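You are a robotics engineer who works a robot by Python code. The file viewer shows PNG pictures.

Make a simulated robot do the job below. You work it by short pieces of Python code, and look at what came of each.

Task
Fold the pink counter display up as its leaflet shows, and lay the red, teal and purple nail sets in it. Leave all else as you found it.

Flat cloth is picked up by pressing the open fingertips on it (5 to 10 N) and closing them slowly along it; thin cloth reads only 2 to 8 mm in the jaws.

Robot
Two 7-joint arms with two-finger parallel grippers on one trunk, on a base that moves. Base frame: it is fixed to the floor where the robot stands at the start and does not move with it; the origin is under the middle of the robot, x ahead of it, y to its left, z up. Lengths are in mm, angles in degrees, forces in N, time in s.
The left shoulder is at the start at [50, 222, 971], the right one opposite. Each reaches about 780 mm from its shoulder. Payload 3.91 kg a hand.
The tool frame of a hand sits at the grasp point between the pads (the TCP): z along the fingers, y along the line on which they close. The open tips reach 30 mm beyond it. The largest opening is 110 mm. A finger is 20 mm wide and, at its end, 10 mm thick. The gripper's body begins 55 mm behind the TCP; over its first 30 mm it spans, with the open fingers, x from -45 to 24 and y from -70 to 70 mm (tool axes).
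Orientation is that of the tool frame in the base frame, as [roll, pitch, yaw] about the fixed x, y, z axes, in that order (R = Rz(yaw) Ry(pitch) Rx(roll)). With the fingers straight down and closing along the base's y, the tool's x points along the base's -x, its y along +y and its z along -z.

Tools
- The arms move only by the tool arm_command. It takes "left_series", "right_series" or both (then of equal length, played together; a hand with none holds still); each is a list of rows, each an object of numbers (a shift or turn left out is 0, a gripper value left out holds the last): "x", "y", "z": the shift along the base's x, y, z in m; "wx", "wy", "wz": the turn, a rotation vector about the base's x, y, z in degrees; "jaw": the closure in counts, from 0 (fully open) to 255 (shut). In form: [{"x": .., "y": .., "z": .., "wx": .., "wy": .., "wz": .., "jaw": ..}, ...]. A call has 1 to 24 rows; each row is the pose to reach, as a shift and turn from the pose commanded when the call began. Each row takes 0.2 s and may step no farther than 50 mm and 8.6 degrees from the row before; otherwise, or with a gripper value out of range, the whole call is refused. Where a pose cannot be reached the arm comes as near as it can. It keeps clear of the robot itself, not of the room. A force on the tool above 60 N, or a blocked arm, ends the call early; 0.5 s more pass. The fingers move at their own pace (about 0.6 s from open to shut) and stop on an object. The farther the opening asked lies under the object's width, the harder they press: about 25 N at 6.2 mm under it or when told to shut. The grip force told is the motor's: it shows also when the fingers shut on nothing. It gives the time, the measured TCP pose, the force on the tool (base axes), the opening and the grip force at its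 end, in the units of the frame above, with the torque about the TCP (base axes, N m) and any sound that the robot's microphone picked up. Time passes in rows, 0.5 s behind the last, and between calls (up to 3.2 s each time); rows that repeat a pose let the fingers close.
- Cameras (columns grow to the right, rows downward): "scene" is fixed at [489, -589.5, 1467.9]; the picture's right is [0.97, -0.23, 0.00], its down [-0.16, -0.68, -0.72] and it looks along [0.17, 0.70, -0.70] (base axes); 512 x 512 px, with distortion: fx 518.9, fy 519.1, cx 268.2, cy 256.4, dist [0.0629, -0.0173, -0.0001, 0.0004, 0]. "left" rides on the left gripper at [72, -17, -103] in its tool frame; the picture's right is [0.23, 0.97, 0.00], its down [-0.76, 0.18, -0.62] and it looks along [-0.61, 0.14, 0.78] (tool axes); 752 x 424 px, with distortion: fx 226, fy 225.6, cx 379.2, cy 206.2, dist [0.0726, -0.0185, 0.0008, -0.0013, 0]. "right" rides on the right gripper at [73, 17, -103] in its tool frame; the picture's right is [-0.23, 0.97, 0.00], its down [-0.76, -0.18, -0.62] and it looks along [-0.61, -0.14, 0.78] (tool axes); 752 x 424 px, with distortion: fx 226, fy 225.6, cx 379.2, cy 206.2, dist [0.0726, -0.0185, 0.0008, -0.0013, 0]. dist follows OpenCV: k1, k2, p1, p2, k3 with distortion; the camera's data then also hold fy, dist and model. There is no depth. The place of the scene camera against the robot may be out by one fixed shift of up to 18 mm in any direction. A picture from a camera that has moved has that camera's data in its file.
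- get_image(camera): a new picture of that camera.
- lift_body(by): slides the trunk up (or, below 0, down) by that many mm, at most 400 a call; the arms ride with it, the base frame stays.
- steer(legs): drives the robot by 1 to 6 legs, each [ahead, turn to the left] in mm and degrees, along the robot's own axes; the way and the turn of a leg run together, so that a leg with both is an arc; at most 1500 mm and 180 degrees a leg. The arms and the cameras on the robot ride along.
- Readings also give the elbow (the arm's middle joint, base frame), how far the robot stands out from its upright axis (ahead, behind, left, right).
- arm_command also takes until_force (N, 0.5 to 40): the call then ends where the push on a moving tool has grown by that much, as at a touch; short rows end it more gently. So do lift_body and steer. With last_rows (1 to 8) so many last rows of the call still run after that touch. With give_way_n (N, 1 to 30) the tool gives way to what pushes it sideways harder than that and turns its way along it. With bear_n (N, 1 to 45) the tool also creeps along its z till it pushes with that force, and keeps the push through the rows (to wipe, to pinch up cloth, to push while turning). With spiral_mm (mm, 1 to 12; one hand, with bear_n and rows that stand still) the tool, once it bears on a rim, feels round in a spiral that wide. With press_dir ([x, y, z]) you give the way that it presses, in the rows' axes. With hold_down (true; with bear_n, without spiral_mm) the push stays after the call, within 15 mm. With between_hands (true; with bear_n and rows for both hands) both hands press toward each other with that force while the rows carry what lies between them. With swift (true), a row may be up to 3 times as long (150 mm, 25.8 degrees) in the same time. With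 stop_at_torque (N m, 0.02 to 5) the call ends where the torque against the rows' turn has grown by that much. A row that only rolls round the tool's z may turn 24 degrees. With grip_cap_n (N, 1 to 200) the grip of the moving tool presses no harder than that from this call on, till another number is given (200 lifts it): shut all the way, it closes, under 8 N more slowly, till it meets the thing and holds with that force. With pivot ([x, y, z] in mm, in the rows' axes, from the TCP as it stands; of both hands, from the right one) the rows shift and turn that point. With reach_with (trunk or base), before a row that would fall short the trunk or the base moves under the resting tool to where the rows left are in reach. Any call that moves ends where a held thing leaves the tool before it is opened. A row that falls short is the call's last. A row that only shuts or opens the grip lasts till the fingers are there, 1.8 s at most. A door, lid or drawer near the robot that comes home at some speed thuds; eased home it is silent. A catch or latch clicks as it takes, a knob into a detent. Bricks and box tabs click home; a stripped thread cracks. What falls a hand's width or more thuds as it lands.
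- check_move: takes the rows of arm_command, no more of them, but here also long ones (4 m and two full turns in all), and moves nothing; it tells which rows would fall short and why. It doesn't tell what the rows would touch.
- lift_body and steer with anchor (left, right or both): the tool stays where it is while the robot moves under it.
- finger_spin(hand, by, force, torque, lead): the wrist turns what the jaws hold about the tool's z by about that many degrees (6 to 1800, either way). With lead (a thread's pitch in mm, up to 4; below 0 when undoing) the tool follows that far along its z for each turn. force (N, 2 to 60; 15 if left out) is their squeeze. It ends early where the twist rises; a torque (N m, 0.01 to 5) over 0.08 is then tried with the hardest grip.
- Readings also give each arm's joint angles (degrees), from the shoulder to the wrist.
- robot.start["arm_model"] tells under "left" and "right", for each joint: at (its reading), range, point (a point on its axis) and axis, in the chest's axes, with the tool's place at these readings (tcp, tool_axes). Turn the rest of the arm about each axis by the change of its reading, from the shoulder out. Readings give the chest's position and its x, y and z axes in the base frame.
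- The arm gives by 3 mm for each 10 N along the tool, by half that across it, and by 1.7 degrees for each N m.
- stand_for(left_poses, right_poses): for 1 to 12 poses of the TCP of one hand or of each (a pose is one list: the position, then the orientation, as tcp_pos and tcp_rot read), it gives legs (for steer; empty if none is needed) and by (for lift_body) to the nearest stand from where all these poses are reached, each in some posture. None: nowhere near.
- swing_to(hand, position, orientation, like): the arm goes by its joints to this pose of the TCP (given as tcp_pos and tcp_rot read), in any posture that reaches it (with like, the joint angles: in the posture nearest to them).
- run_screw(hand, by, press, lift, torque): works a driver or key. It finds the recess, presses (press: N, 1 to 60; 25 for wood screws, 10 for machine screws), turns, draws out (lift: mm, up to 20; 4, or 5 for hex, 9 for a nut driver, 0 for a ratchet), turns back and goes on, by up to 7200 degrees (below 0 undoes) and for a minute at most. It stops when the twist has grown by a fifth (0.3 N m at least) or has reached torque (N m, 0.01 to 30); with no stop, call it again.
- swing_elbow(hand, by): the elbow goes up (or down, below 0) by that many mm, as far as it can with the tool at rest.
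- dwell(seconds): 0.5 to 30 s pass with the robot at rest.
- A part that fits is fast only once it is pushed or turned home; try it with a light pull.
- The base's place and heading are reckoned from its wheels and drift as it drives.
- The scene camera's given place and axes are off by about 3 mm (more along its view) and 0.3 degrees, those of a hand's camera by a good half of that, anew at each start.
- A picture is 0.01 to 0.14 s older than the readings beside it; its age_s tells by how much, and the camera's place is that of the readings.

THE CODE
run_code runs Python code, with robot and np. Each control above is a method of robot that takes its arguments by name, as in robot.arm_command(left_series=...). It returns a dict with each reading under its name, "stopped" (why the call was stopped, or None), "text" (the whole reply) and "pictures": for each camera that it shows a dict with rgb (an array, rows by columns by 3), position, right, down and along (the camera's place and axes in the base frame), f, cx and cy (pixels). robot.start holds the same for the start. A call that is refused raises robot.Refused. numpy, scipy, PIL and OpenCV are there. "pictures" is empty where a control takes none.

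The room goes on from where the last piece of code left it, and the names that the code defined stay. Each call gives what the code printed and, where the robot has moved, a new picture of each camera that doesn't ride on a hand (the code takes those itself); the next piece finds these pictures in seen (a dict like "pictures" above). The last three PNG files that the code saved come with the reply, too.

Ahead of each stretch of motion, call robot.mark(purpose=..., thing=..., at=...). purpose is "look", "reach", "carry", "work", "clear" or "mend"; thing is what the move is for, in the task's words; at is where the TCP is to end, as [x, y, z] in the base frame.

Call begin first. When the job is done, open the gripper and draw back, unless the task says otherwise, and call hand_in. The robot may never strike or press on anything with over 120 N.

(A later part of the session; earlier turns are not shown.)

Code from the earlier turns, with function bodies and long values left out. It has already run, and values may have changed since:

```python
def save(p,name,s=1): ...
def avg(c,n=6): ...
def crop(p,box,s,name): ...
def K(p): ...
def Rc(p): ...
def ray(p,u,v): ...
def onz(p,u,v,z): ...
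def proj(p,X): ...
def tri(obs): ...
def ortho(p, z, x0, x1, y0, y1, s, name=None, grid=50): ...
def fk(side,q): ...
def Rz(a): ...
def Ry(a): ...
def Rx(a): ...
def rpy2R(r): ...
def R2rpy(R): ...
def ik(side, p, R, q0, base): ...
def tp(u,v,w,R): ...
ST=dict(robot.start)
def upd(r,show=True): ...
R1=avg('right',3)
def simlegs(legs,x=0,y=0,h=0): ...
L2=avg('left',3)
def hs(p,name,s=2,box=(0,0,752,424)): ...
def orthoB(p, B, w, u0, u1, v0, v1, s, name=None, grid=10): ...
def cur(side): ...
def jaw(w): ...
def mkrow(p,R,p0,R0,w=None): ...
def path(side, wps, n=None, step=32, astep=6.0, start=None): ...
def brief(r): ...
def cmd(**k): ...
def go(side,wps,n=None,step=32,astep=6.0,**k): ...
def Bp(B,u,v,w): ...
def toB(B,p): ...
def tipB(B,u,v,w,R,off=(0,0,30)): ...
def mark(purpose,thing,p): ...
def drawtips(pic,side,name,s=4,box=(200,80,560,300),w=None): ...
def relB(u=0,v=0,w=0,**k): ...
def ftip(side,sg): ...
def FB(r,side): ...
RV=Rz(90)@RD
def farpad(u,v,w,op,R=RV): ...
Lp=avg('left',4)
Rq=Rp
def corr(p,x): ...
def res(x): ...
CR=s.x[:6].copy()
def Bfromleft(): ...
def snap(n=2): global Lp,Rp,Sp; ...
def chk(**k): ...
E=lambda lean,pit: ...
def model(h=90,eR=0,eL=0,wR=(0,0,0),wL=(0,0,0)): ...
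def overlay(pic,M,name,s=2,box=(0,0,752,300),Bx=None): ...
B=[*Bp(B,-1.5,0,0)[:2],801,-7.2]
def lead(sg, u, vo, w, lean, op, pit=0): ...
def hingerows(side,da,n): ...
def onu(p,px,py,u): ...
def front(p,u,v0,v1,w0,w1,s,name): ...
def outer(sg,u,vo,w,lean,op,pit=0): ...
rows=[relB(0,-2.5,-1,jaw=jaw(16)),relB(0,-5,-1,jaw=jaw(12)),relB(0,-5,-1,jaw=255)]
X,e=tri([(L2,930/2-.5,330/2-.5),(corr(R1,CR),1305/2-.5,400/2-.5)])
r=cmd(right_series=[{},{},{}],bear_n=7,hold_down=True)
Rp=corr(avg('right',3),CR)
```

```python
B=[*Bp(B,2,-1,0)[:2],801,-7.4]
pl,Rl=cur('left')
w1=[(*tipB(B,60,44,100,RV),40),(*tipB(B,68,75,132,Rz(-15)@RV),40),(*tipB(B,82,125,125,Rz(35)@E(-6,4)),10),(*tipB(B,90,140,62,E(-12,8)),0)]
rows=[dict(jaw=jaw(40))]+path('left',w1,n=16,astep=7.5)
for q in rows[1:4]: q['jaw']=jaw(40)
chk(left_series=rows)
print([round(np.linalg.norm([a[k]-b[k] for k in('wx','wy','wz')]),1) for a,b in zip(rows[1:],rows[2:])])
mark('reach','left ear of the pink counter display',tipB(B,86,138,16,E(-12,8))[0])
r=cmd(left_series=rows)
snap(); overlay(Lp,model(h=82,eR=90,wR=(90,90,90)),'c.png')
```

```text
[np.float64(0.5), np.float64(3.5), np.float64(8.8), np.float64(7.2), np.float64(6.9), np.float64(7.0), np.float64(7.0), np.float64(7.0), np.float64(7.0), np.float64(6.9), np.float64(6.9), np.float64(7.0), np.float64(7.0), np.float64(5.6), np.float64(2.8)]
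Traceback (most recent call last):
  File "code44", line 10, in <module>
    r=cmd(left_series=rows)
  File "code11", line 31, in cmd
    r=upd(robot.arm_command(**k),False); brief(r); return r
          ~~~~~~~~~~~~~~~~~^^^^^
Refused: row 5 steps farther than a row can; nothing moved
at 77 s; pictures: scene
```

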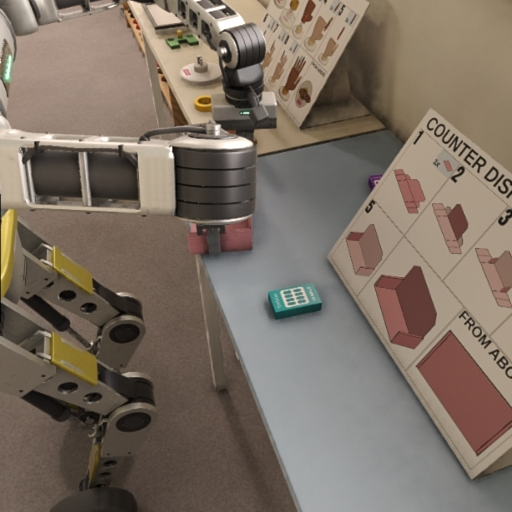

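```python
ST['left_grip_width']=40
rows=[dict(jaw=jaw(40))]+path('left',w1,n=17,astep=7.5)
print([round(np.linalg.norm([a[k]-b[k] for k in('wx','wy','wz')]),1) for a,b in zip(rows[1:],rows[2:])])
r=cmd(left_series=rows)
snap(); overlay(Lp,model(h=82,eR=90,wR=(90,90,90)),'c.png')
```

```text
[np.float64(2.7), np.float64(7.5), np.float64(6.8), np.float64(6.0), np.float64(6.0), np.float64(6.1), np.float64(6.1), np.float64(6.1), np.float64(6.0), np.float64(6.0), np.float64(6.0), np.float64(6.0), np.float64(6.0), np.float64(6.1), np.float64(4.9), np.float64(2.4)]
t 82.0 stopped: None
  left [678.3, 339.0, 891.1] [-167.6, 7.8, 174.5] F [-0.2, 0.4, 0.0] T [-0.01, 0.02, 0.03] w 0.0 19.3 q [86, 42, -97, 94, -90, 66, -138]
  right [550.6, 107.1, 835.7] [-179.9, 0.1, 172.8] F [-3.3, -0.8, 6.5] T [-0.02, 0.0, -0.02] w 6.2 15.1 q [93, 26, -117, 113, -98, 66, -82]
  >> right_still pressing with: 7
  >> left joints allow a turn about the tool's z of: [30.0, -310.0]
at 82 s; pictures: scene, a.png, b.png, c.png
```

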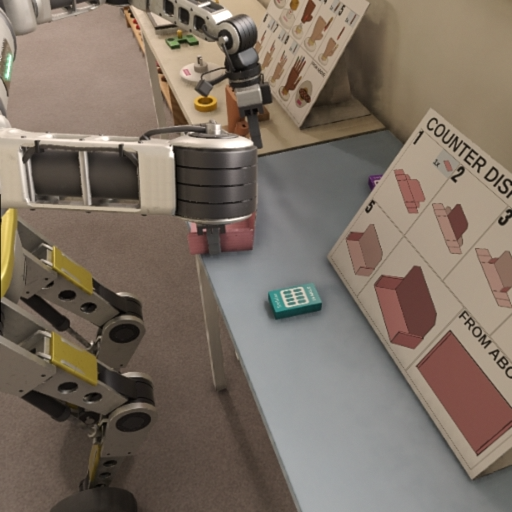

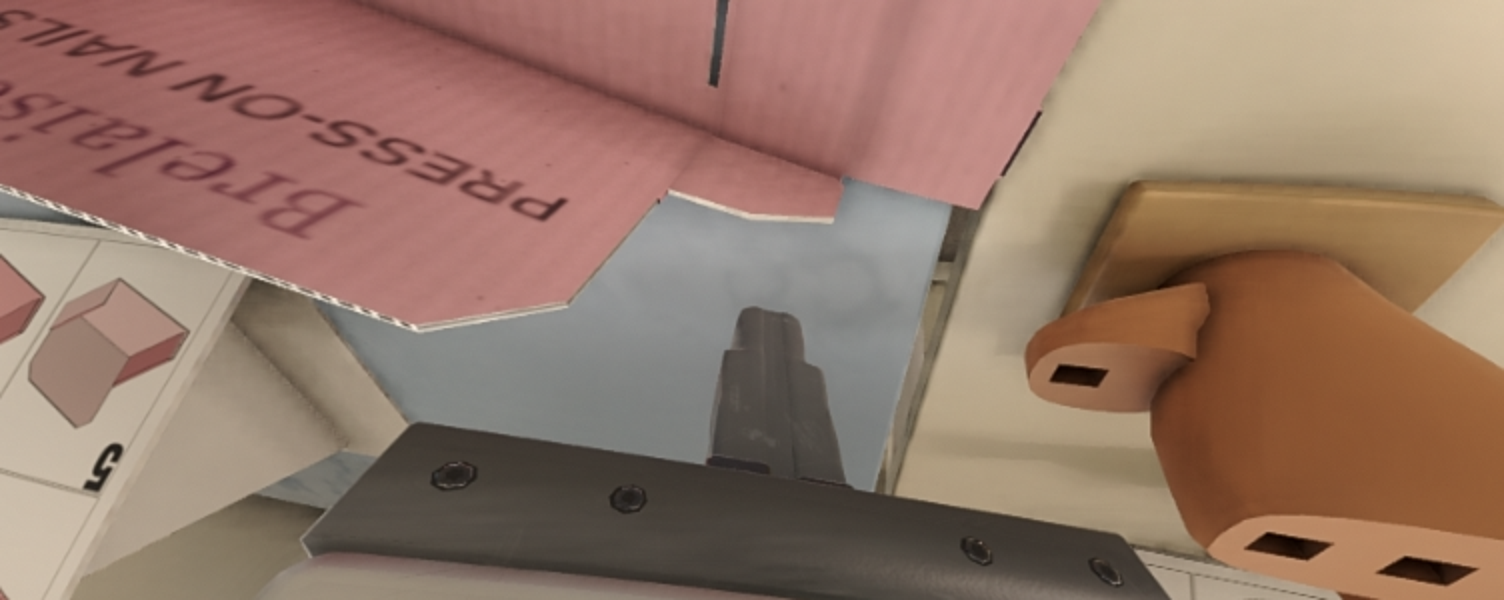

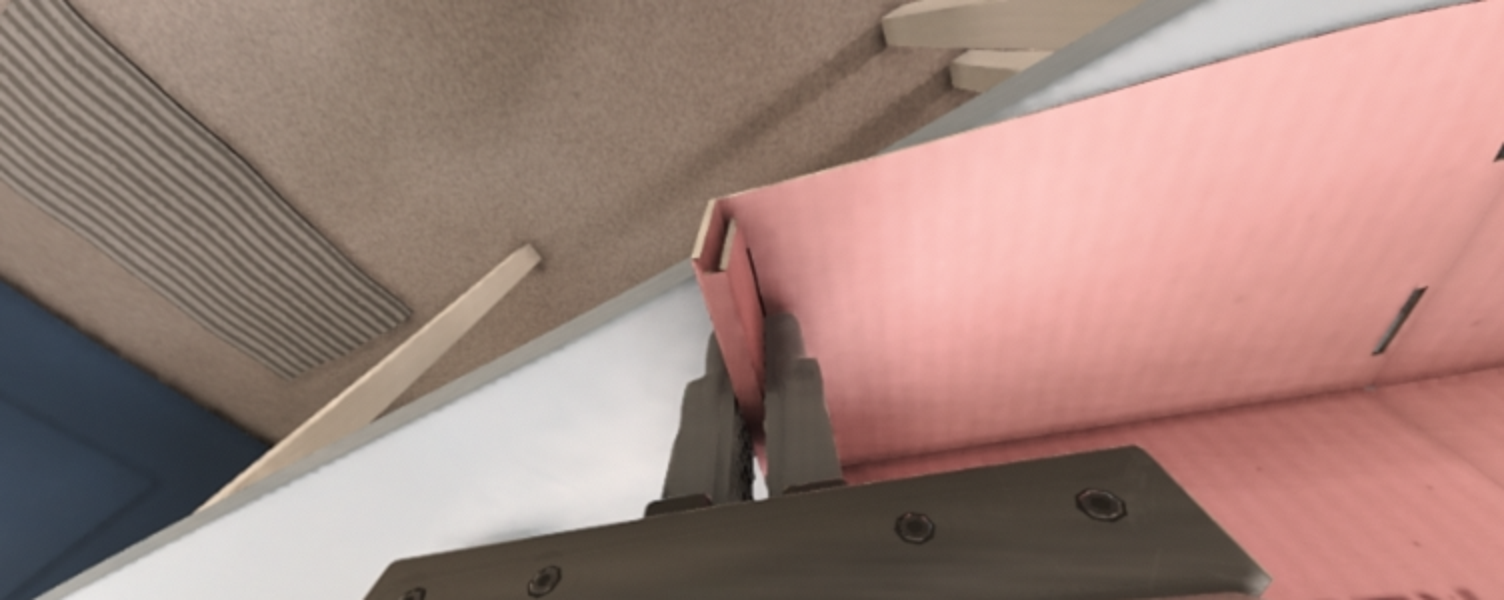

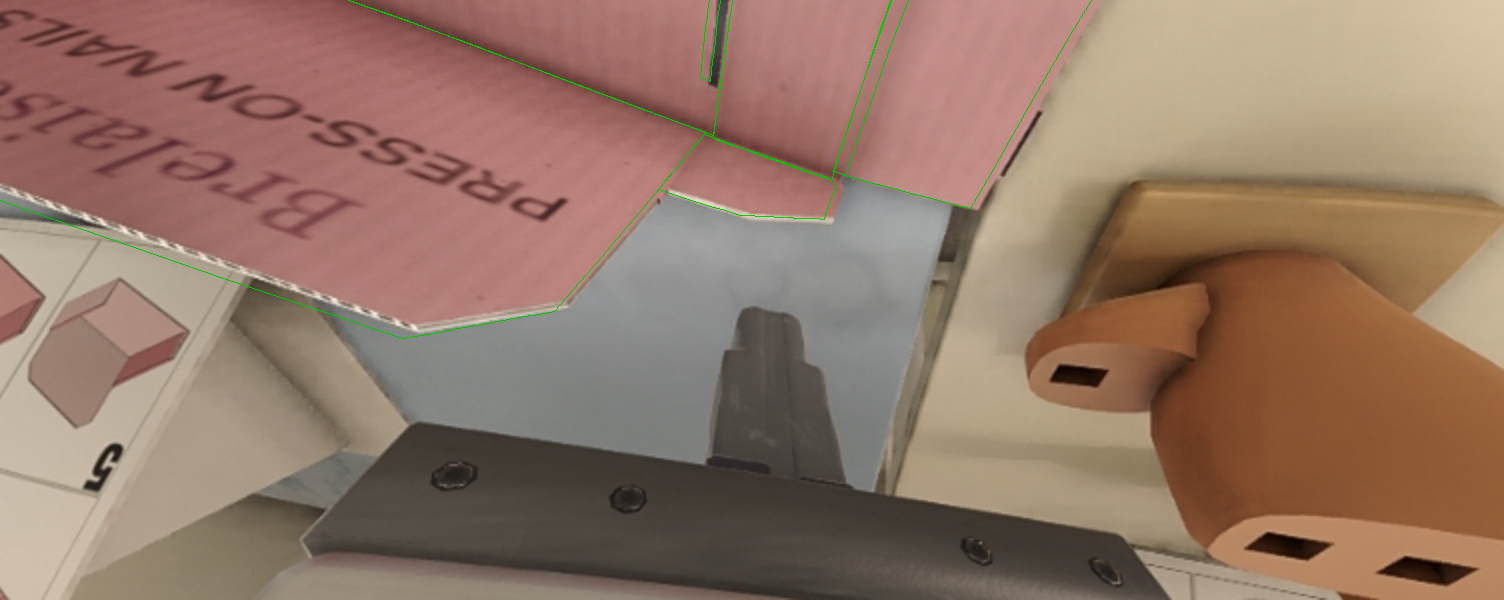

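```python
B=[*Bp(B,0,2,0)[:2],801,-7.4]
w2=[tipB(B,86,139,30,E(-13,8)),tipB(B,76,138,17,E(-13,8))]+[tipB(B,57-r_*np.sin(np.radians(a)),99+r_*np.cos(np.radians(a)),17,E(-12,pt)) for a,pt,r_ in [(0,10,37),(35,14,36),(70,19,36),(105,23,36),(133,26,36),(153,27,36)]]
rows=path('left',w2,n=13); chk(left_series=rows)
mark('work','left ear of the pink counter display',w2[-1][0])
r=cmd(left_series=rows); print(FB(r,'left'),ftip('left',1))
La=avg('left',1); overlay(La,model(h=84,eR=90,wR=(90,90,90),eL=170),'c.png')
w=[tipB(B,-12,76,20,E(-16,18)),tipB(B,-35,140,30,E(-22,8))]
mark('reach','left side of the pink counter display',lead(1,-43,90,-15,35,30)[0])
rows=path('left',w,n=6);chk(left_series=rows)
r=cmd(left_series=rows); snap()
```

```text
t 84.9 stopped: None
  left [610.0, 273.0, 843.4] [-166.8, 26.3, 178.6] F [-0.6, -0.1, -0.8] T [0.02, 0.02, -0.01] w 0.0 19.7 q [76, 43, -102, 119, -135, 59, -98]
  right [550.8, 107.2, 835.7] [-179.9, 0.1, 172.8] F [-0.2, -1.6, 7.1] T [-0.05, 0.05, -0.02] w 6.2 15.5 q [93, 26, -117, 113, -98, 66, -82]
  >> right_still pressing with: 7
  >> left joints allow a turn about the tool's z of: [110.0, -330.0]
[-0.58 -0.18 -0.8 ] [39.4 66.2 16.2]
t 86.6 stopped: None
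  left [555.7, 361.3, 858.6] [-157.7, 7.5, 175.6] F [0.2, 0.3, 0.2] T [0.01, 0.02, 0.04] w 0.0 20.1 q [80, 64, -101, 120, -94, 54, -135]
  right [550.8, 107.3, 835.7] [-179.9, 0.1, 172.8] F [-0.7, -0.8, 6.4] T [-0.06, 0.0, 0.0] w 6.2 15.4 q [93, 26, -117, 113, -98, 66, -82]
  >> right_still pressing with: 7
  >> left joints allow a turn about the tool's z of: [30.0, -300.0]
at 87 s; pictures: scene, c.png, a.png, b.png
```

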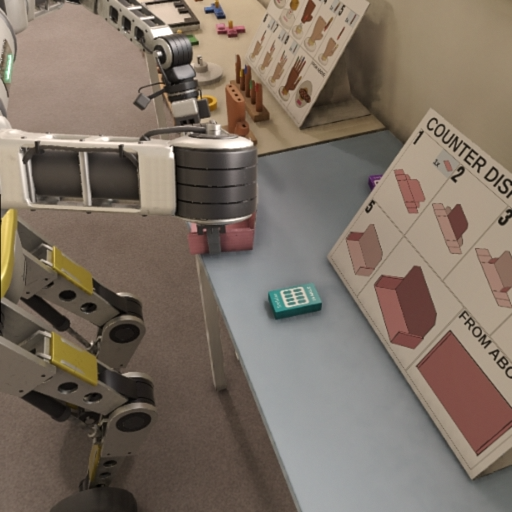

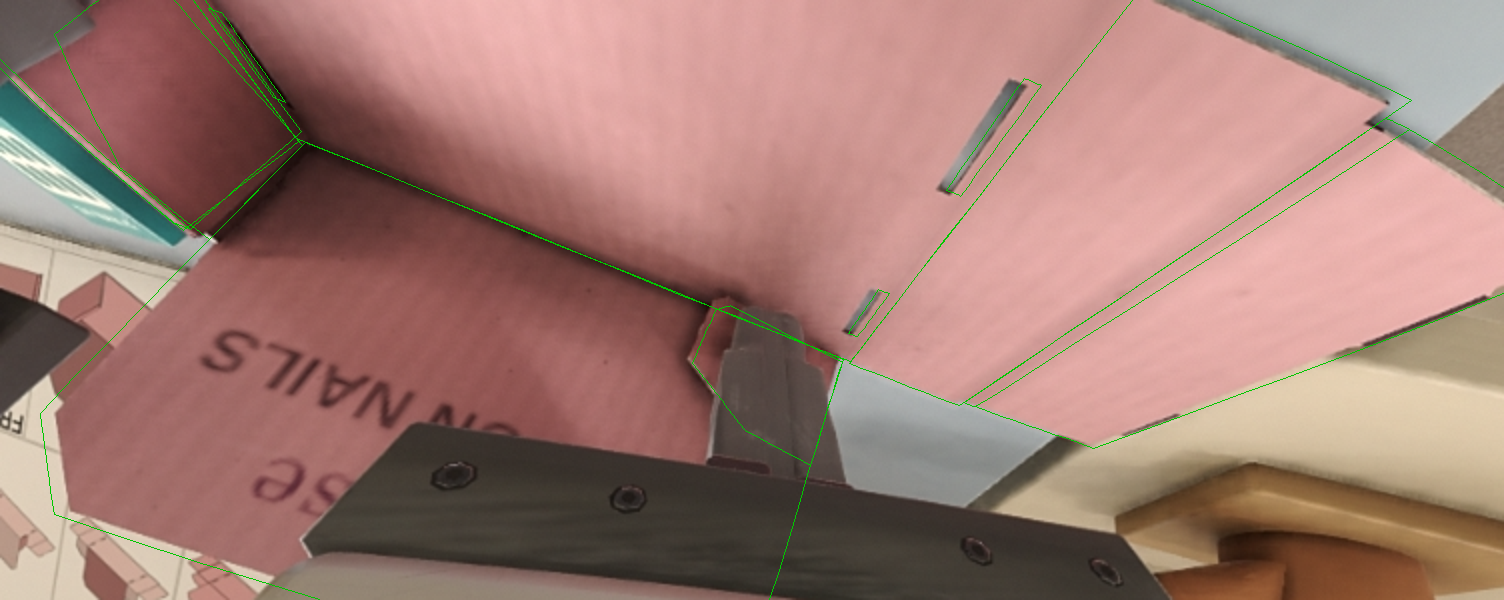

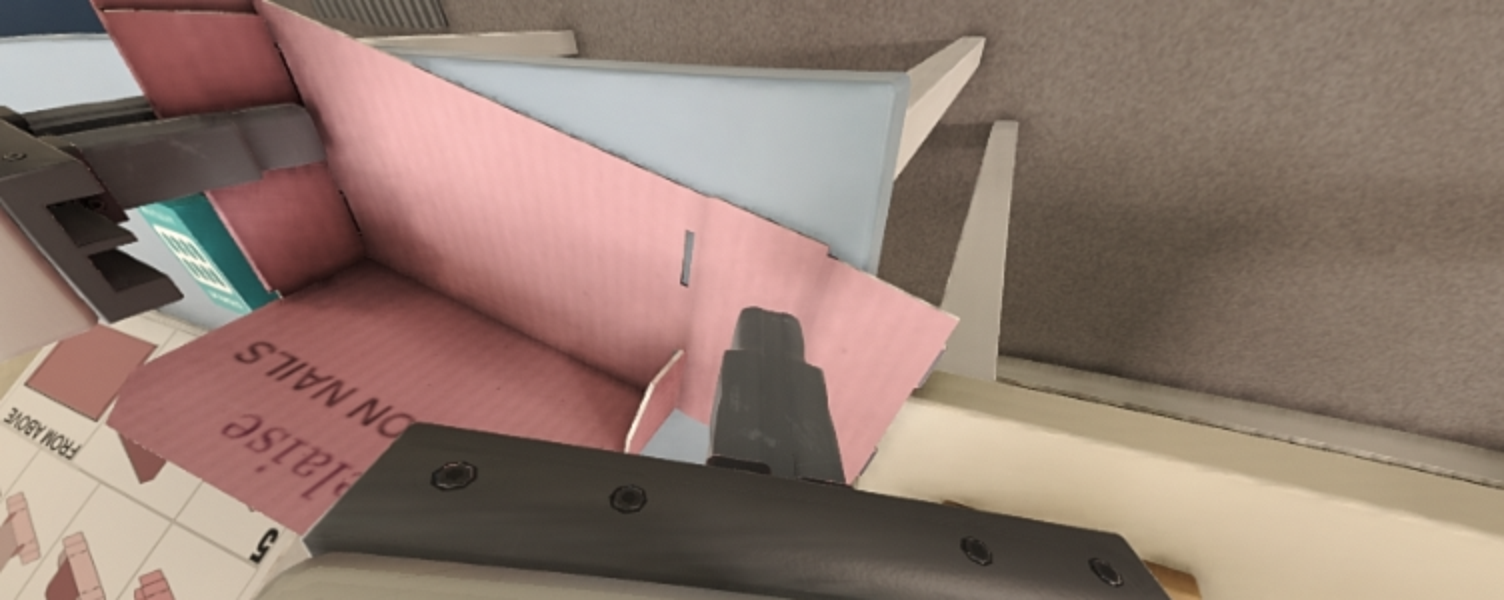

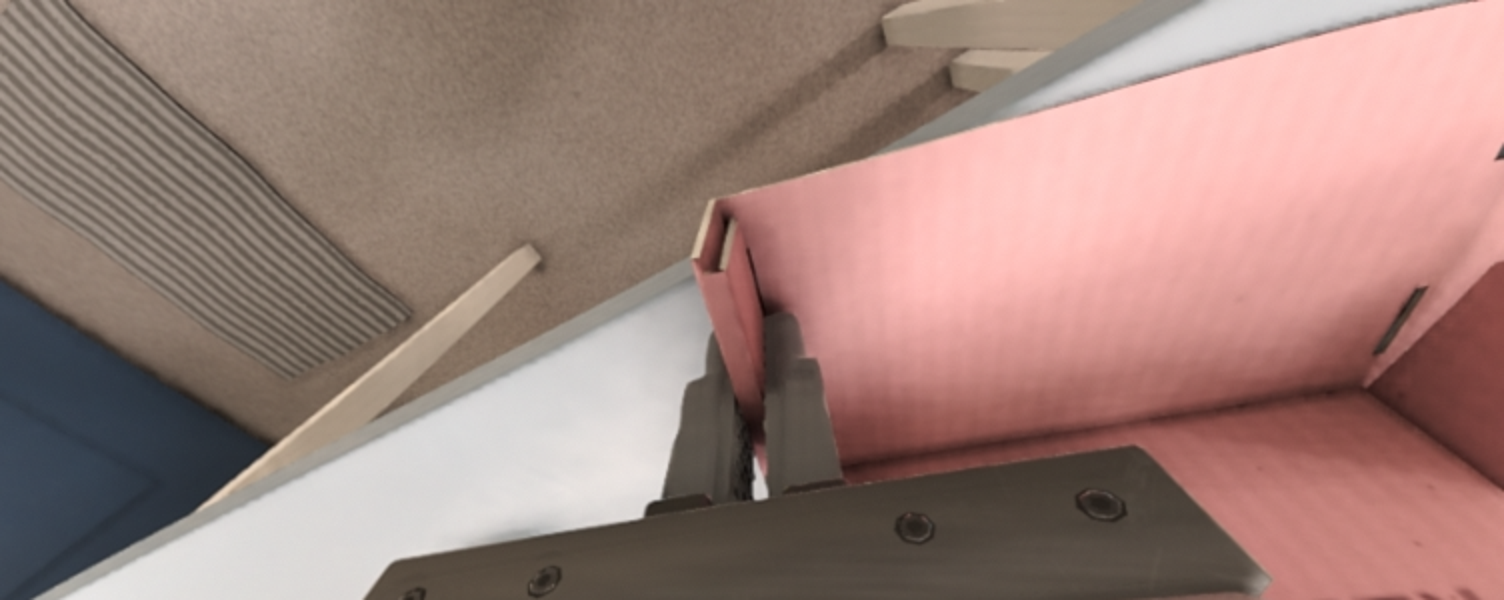

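```python
Lp=avg('left',4)
orthoB(Lp,B,1,-120,80,60,300,4.5,'a.png')
M=model(h=83.5,eR=90,wR=(90,90,90),eL=80);overlay(Lp,M,'b.png',6,(280,80,500,240))
hs(Lp,'c.png',7,(40,0,220,170))
w1=[lead(1,-43,90,24,33,14),lead(1,-43,106,4,35,28),lead(1,-43,103,-12,35,30),lead(1,-43,90,-15,35,30)]
w2=[lead(1,-43,86,2,35,30),lead(1,-43,80,24,35,30),lead(1,-37,70,41,35,30),lead(1,-18,50,58,35,30),lead(1,-10,22,70,35,30)]
w3=[lead(1,-10,2,76,35,30),lead(1,-10,-15,70,35,30),lead(1,-10,-25,58,35,30),lead(1,-10,-28,50,33,30)]
w4=[outer(1,-10,3.5,22,18,28),outer(1,-10,3,13,5,25),outer(1,-10,3,7,0,22)]
print(robot.check_move(left_series=path('left',w1+w2+w3+w4,n=24))['text'])
p,R,_=w1[2];print([toB(B,p+R@t).round() for t in[(-10,25,30),(-10,32,-20),(-45,15,-55),(-24,55,-55),(-30,60,-100)]])
```

```text
every row is in reach
[array([-33., 245., -41.]), array([-33., 279.,  -4.]), array([  2., 285.,  34.]), array([-19., 318.,  11.]), array([-13., 348.,  45.])]
at 87 s; pictures: scene, a.png, b.png, c.png
```

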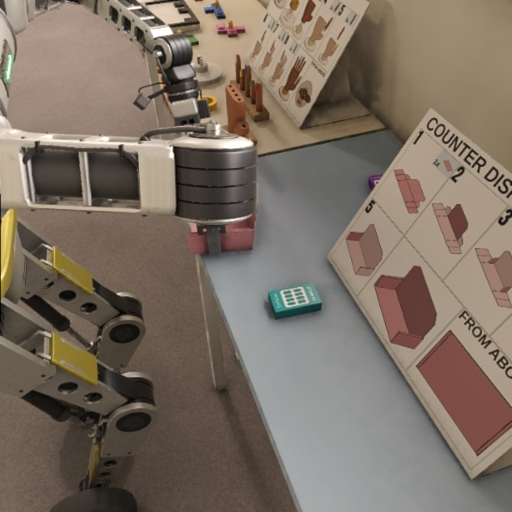

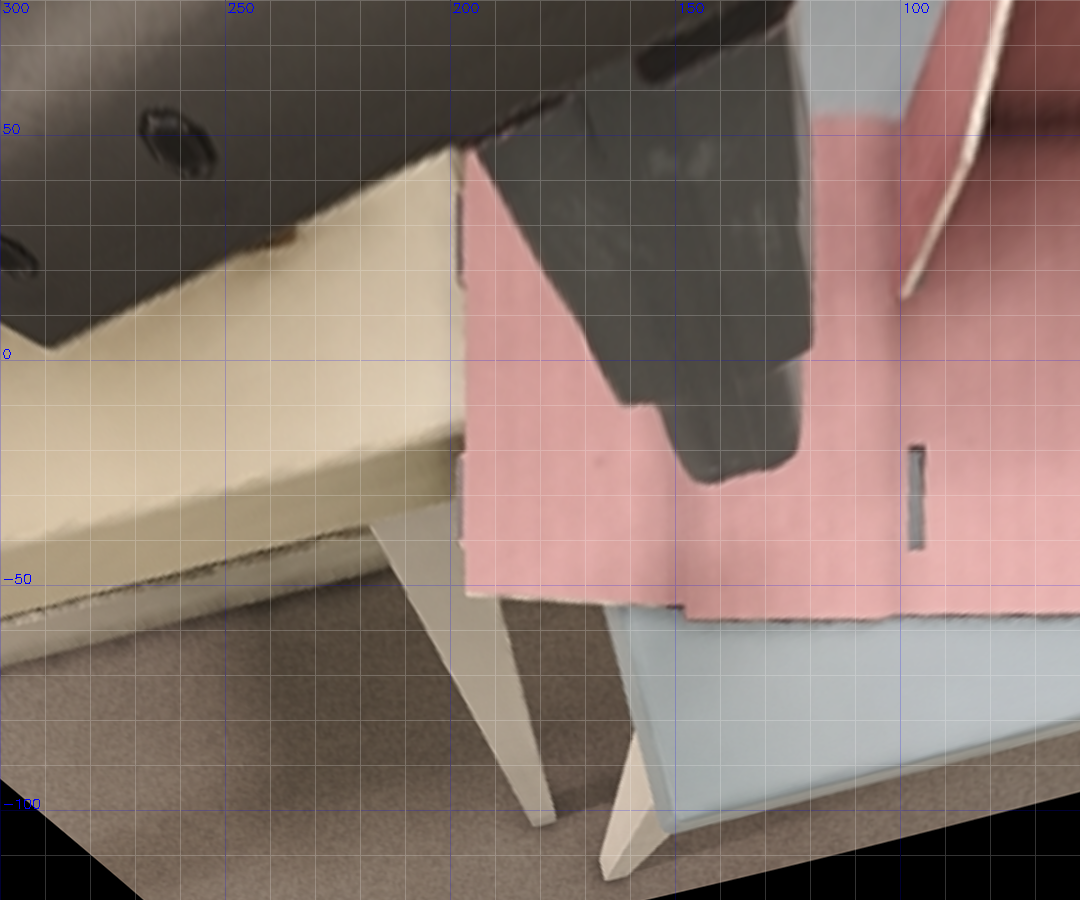

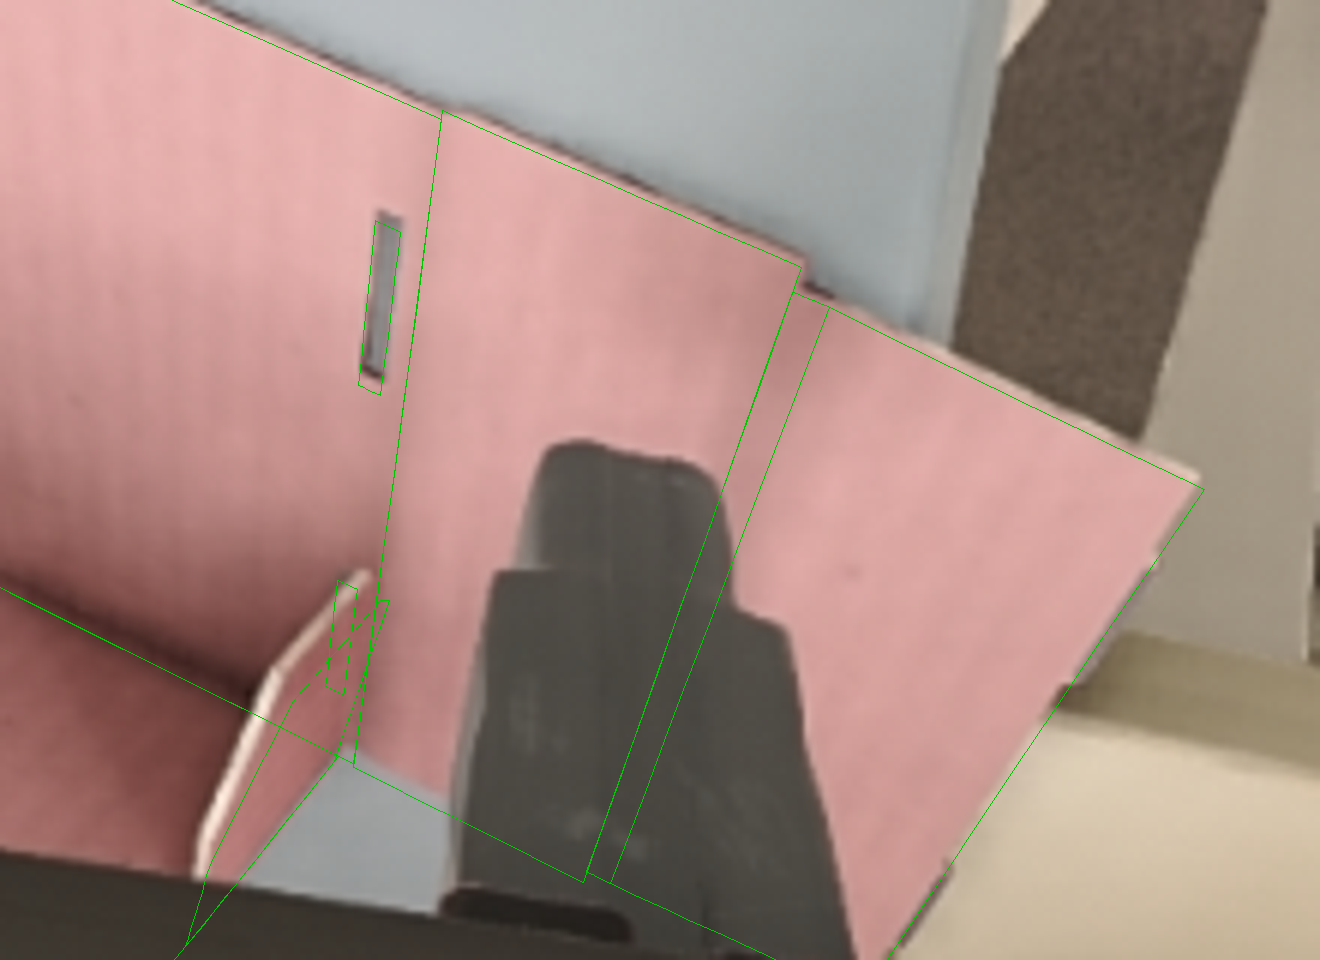

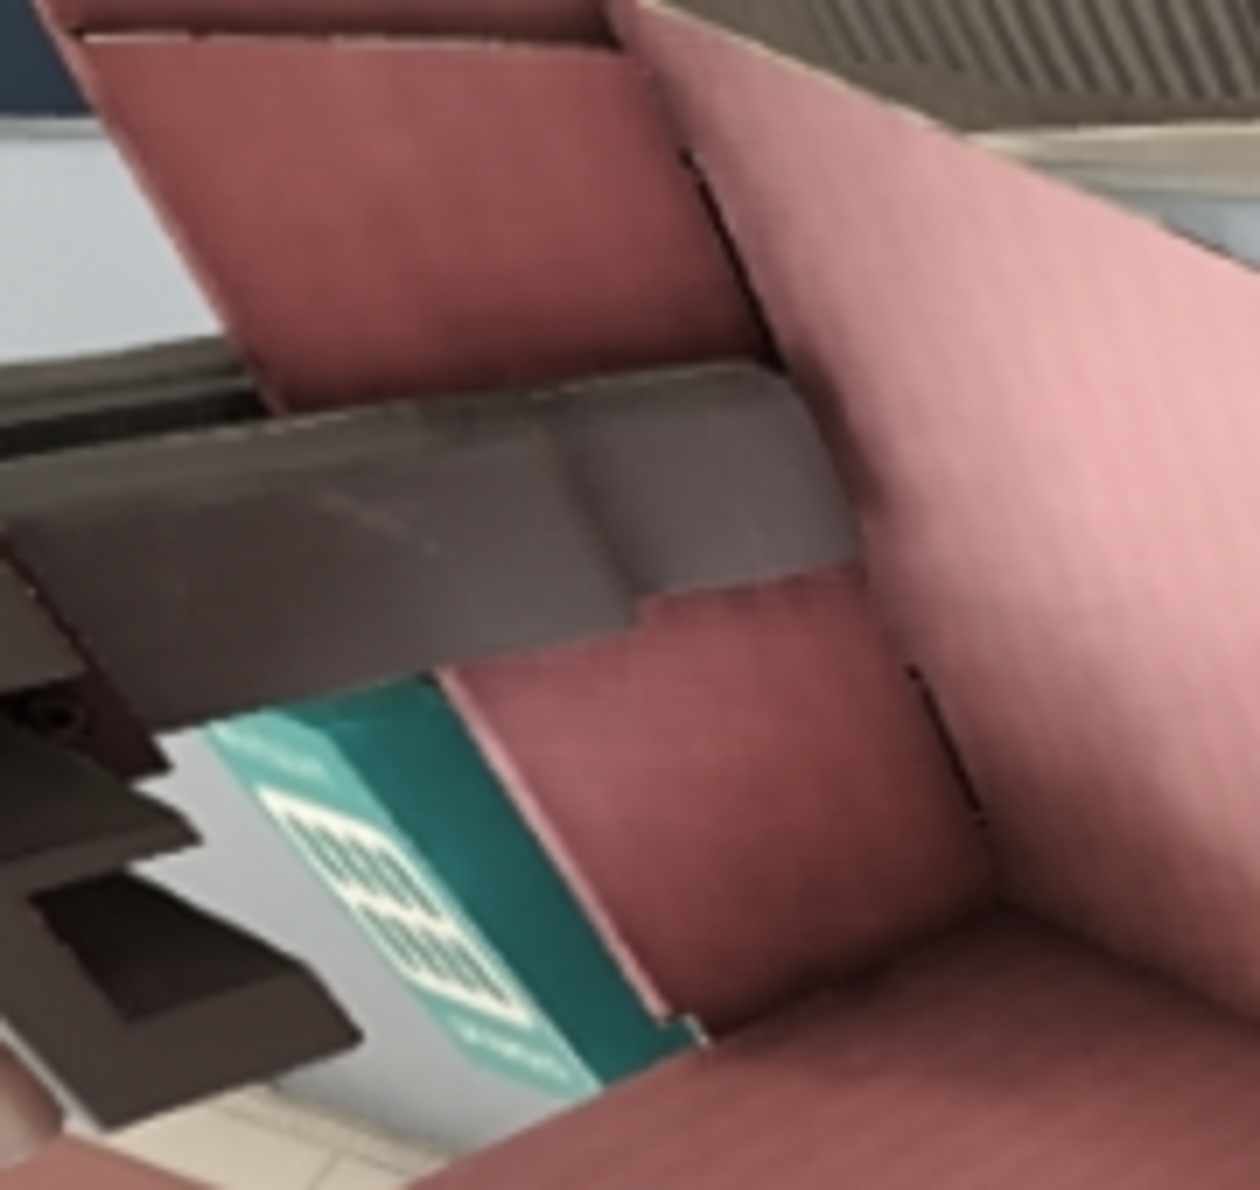

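```python
B=[*Bp(B,-1,0,0)[:2],801,-7.4]
w1=[lead(1,-44,90,24,28,0),lead(1,-44,105,6,30,0),lead(1,-44,102,-11,30,0),lead(1,-44,90,-15,32,0)]
w2=[lead(1,-44,86,2,35,0),lead(1,-43,80,24,35,0),lead(1,-36,69,41,35,4),lead(1,-18,50,58,35,22),lead(1,-10,22,70,35,30)]
rows=path('left',w1,n=7);chk(left_series=rows)
mark('reach','left side of the pink counter display',w1[-1][0])
r=cmd(left_series=rows)
La=avg('left',1);overlay(La,model(h=85,eR=90,wR=(90,90,90),eL=83),'c.png')
assert np.linalg.norm(r['left_force'])<3
mark('work','left side of the pink counter display',w2[-1][0])
r=go('left',w2,n=10);print(FB(r,'left'))
snap()
```

```text
t 88.5 stopped: None
  left [560.2, 423.5, 805.9] [-148.0, -0.2, 172.4] F [0.3, 0.1, -0.2] T [0.01, 0.04, 0.0] w 0.0 19.9 q [71, 66, -100, 100, -68, 54, -170]
  right [550.9, 107.4, 835.7] [-179.9, 0.2, 172.8] F [-0.8, -1.4, 7.5] T [-0.03, -0.01, 0.0] w 6.2 15.3 q [93, 25, -117, 113, -98, 66, -82]
  >> right_still pressing with: 7
  >> left joints allow a turn about the tool's z of: [0.0, -360.0]
t 91.0 stopped: None
  left [584.8, 366.2, 881.2] [-145.3, 0.0, 172.7] F [-1.6, -0.2, 1.0] T [0.04, 0.01, 0.01] w 29.0 0.1 q [80, 61, -98, 105, -66, 58, -158]
  right [551.1, 107.5, 835.6] [-180.0, 0.2, 172.5] F [-0.4, -1.1, 7.5] T [-0.04, -0.04, -0.09] w 6.2 15.5 q [93, 26, -116, 113, -98, 66, -82]
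  >> right_still pressing with: 7
  >> left joints allow a turn about the tool's z of: [10.0, -350.0]
[-1.56 -0.4   1.  ]
at 91 s; pictures: scene, c.png, a.png, b.png
```

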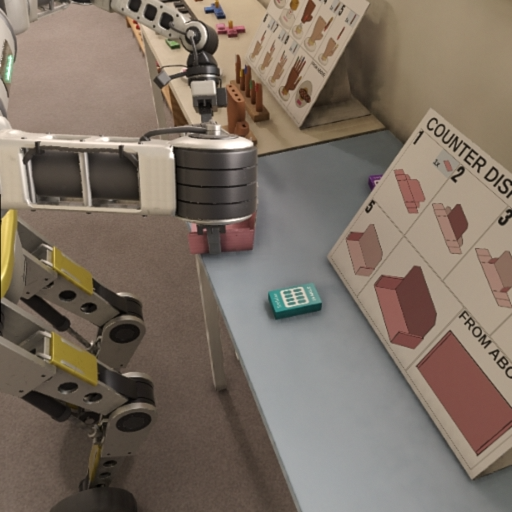

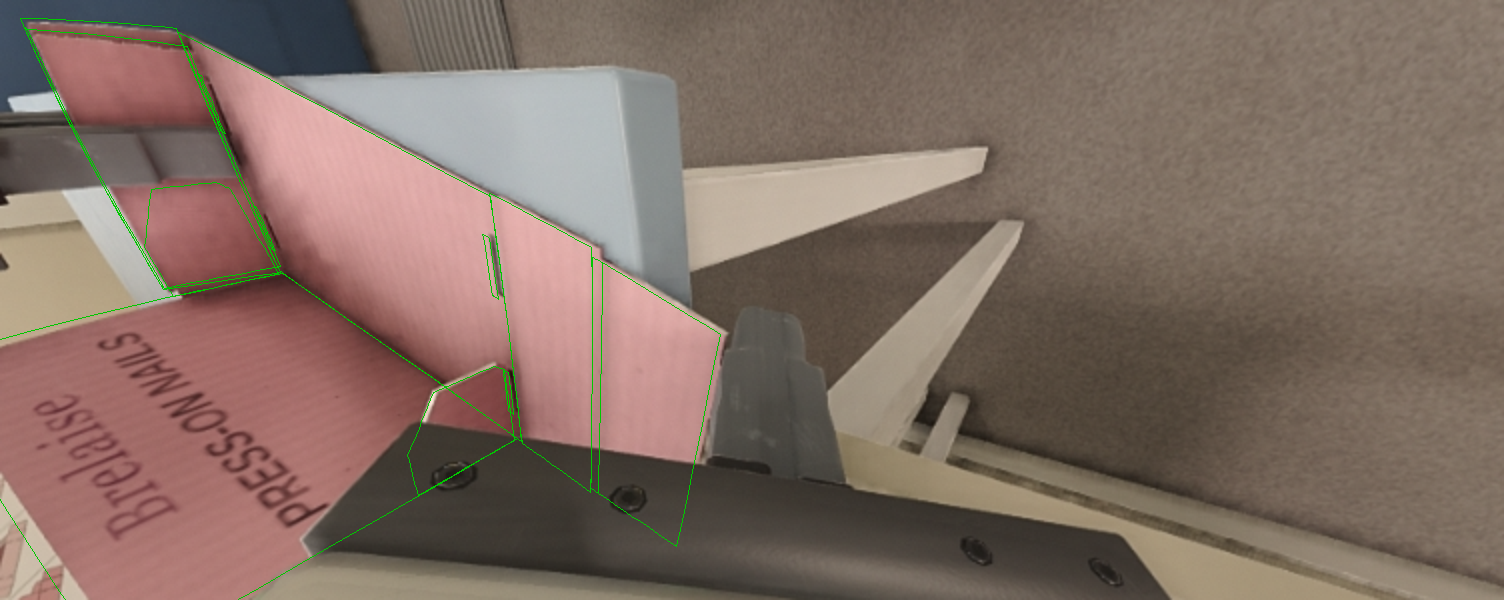

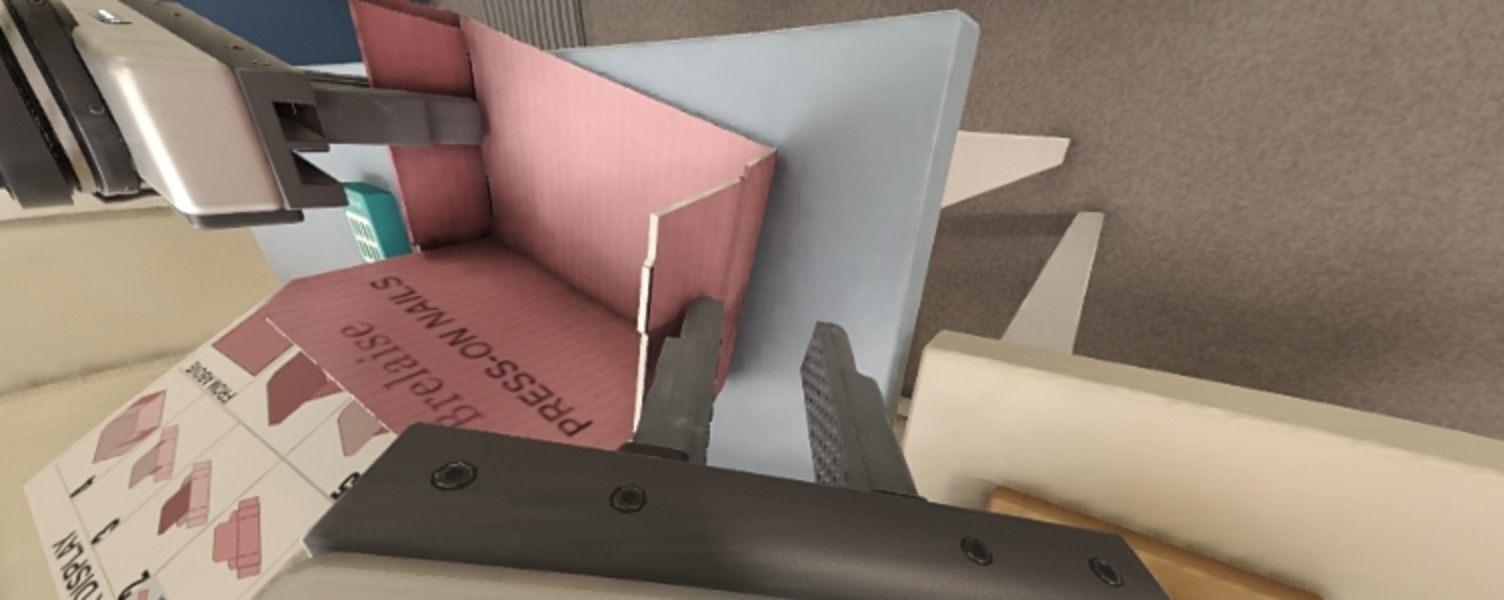

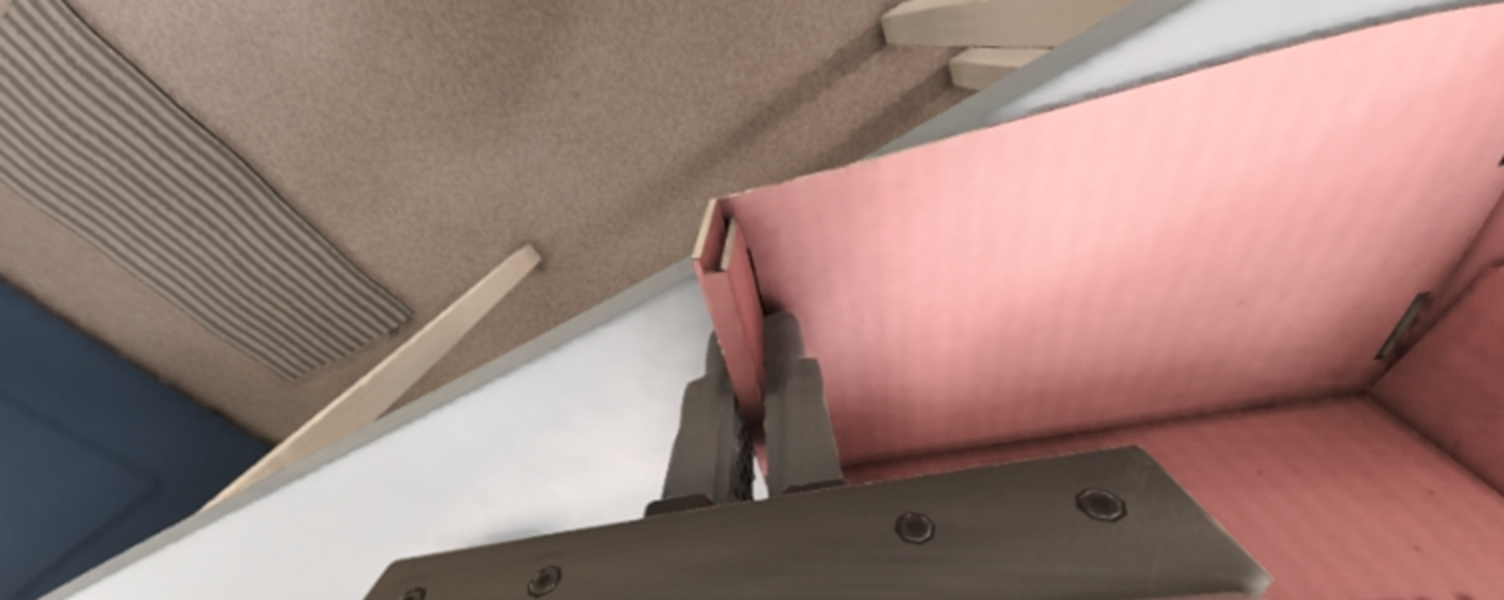

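```python
w3=[lead(1,-10,2,76,35,30),lead(1,-10,-15,70,35,30),lead(1,-10,-25,58,35,30),lead(1,-10,-28,50,33,30)]
rows=path('left',w3,n=9);chk(left_series=rows)
mark('work','left side of the pink counter display',w3[-1][0])
r=cmd(left_series=rows);print(FB(r,'left'))
snap(); overlay(Lp,model(h=85,eR=90,wR=(90,90,90),eL=90,wL=(86,52,52)),'c.png')
```

```text
t 93.2 stopped: None
  left [579.3, 315.6, 866.3] [-146.3, 0.1, 172.7] F [0.8, 1.4, 6.0] T [-0.13, 0.01, -0.01] w 29.5 1.3 q [79, 54, -99, 108, -73, 53, -148]
  right [551.3, 107.5, 835.9] [179.9, 0.2, 172.5] F [-0.3, -0.4, 7.1] T [-0.02, -0.04, -0.01] w 6.2 15.0 q [93, 26, -116, 113, -98, 66, -82]
  >> right_still pressing with: 7
  >> left joints allow a turn about the tool's z of: [20.0, -340.0]
[0.61 1.49 6.  ]
at 93 s; pictures: scene, a.png, b.png, c.png
```

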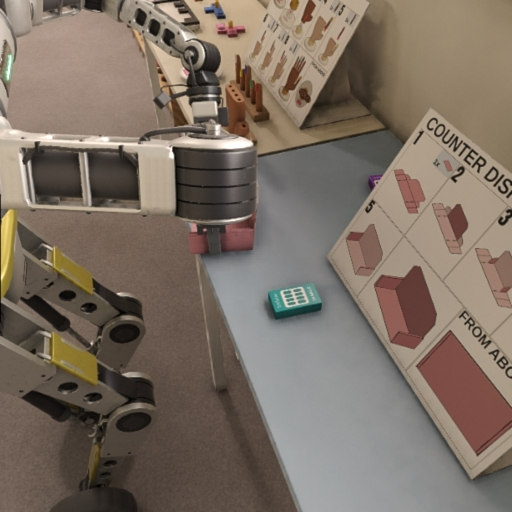

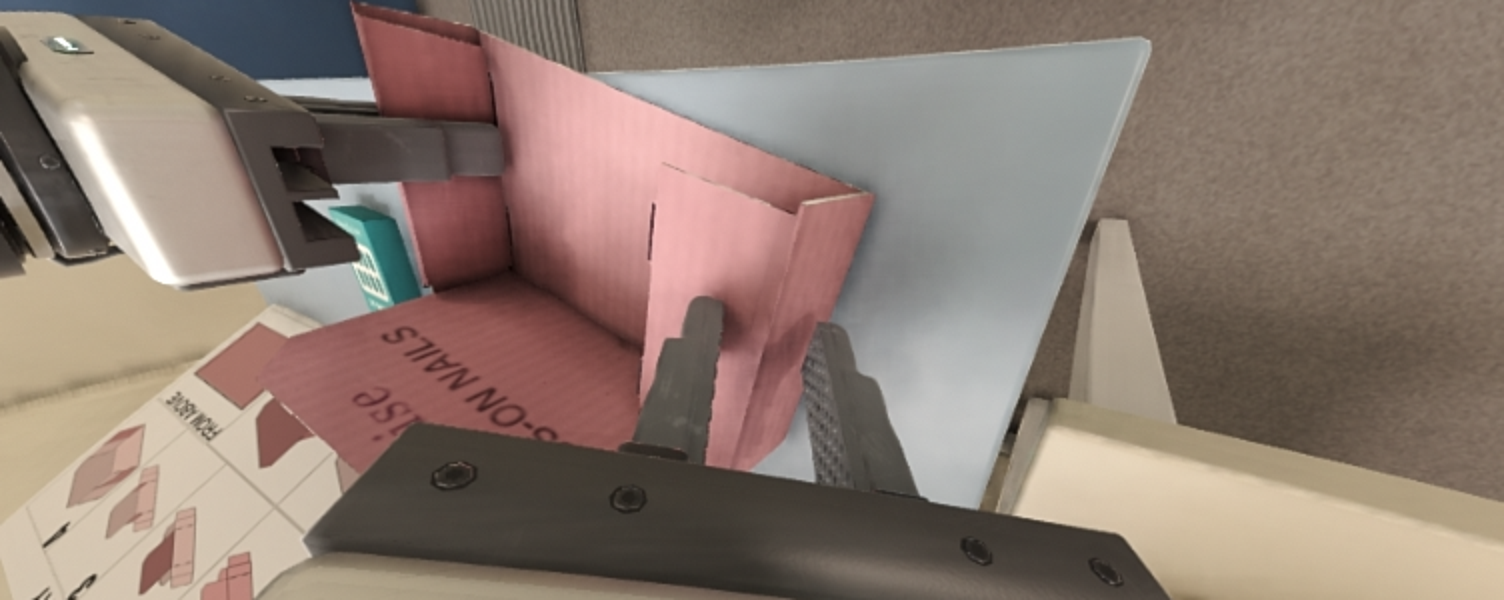

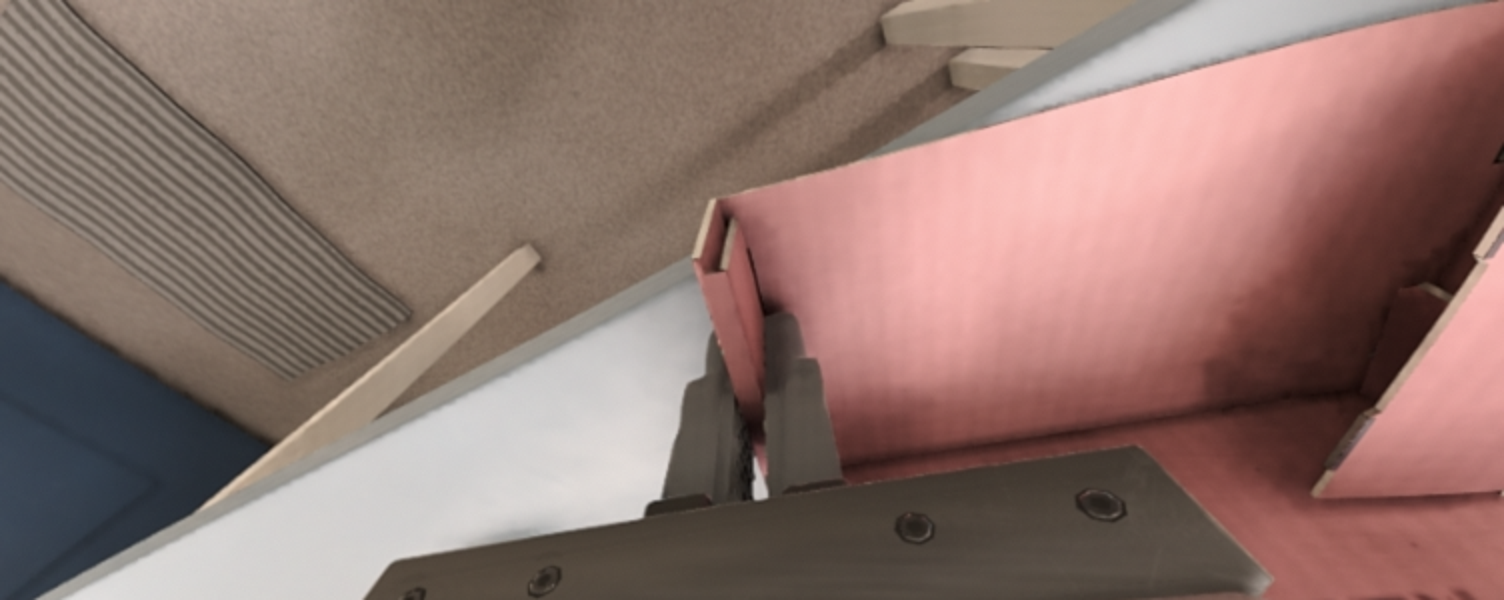

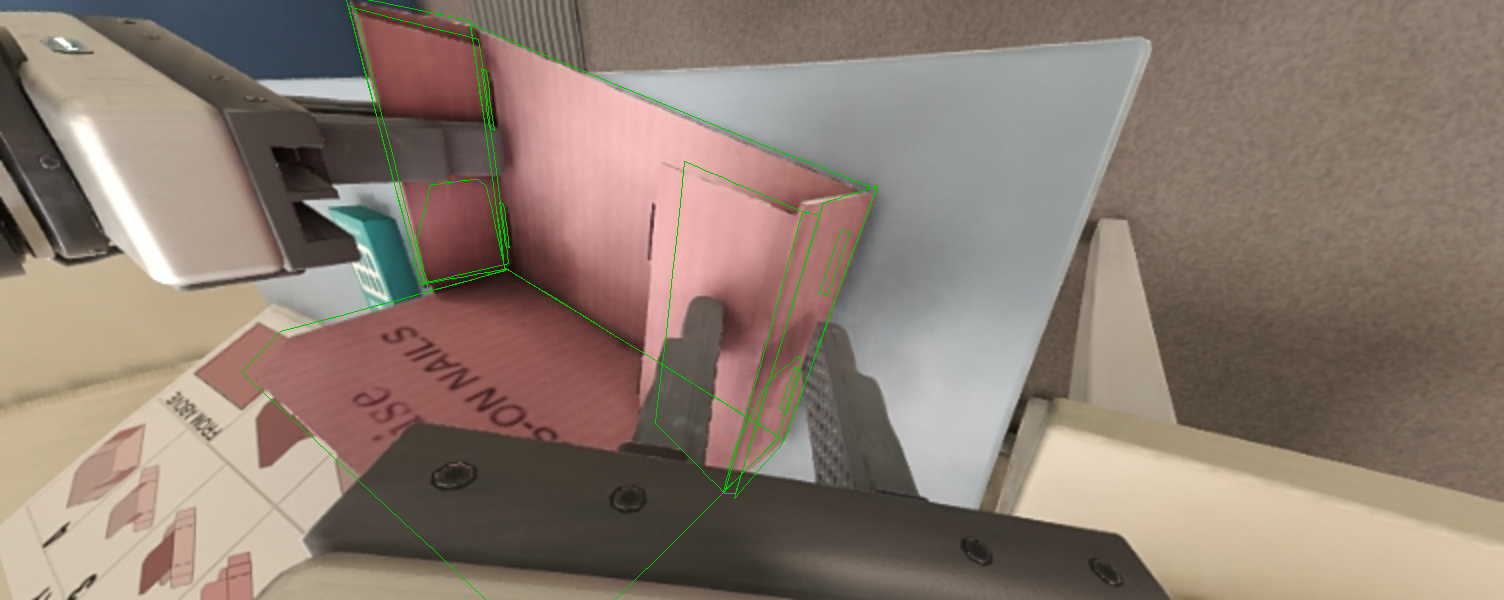

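```python
Rp=corr(avg('right',6),CR); Lp=avg('left',4)
Rb_=dict(Rp); Rb_['rgb']=(255*(Rp['rgb']/255.)**0.55).astype(np.uint8)
hs(Rb_,'a.png',6,(600,60,752,270))
M={'a':model(h=88,eL=90)['earL'],'b':model(h=88,eL=110)['earL'],'c':model(h=88,eL=130)['earL']}
BR=[*Bp(B,1.5,-2,0)[:2],801,-7.7]
overlay(Rb_,M,'b.png',6,(600,60,752,270),BR)
front(Lp,-55,30,130,-10,70,8,'c.png')
for px,u in [((872,194),-56),((803,204),-56),((797,213),-53),((664,164),-50.5)]: print(onu(Lp,px[0]/2-.5,px[1]/2-.5,u).round(1))
print(ftip('left',1),ftip('left',-1))
```

```text
[-56.  104.3  11.3]
[-56.  102.   51.9]
[-53.  100.   49.7]
[-50.5  55.4  49.4]
[ -9.  105.6  32.2] [-9.  81.1 48.5]
at 93 s; pictures: a.png, b.png, c.png
```

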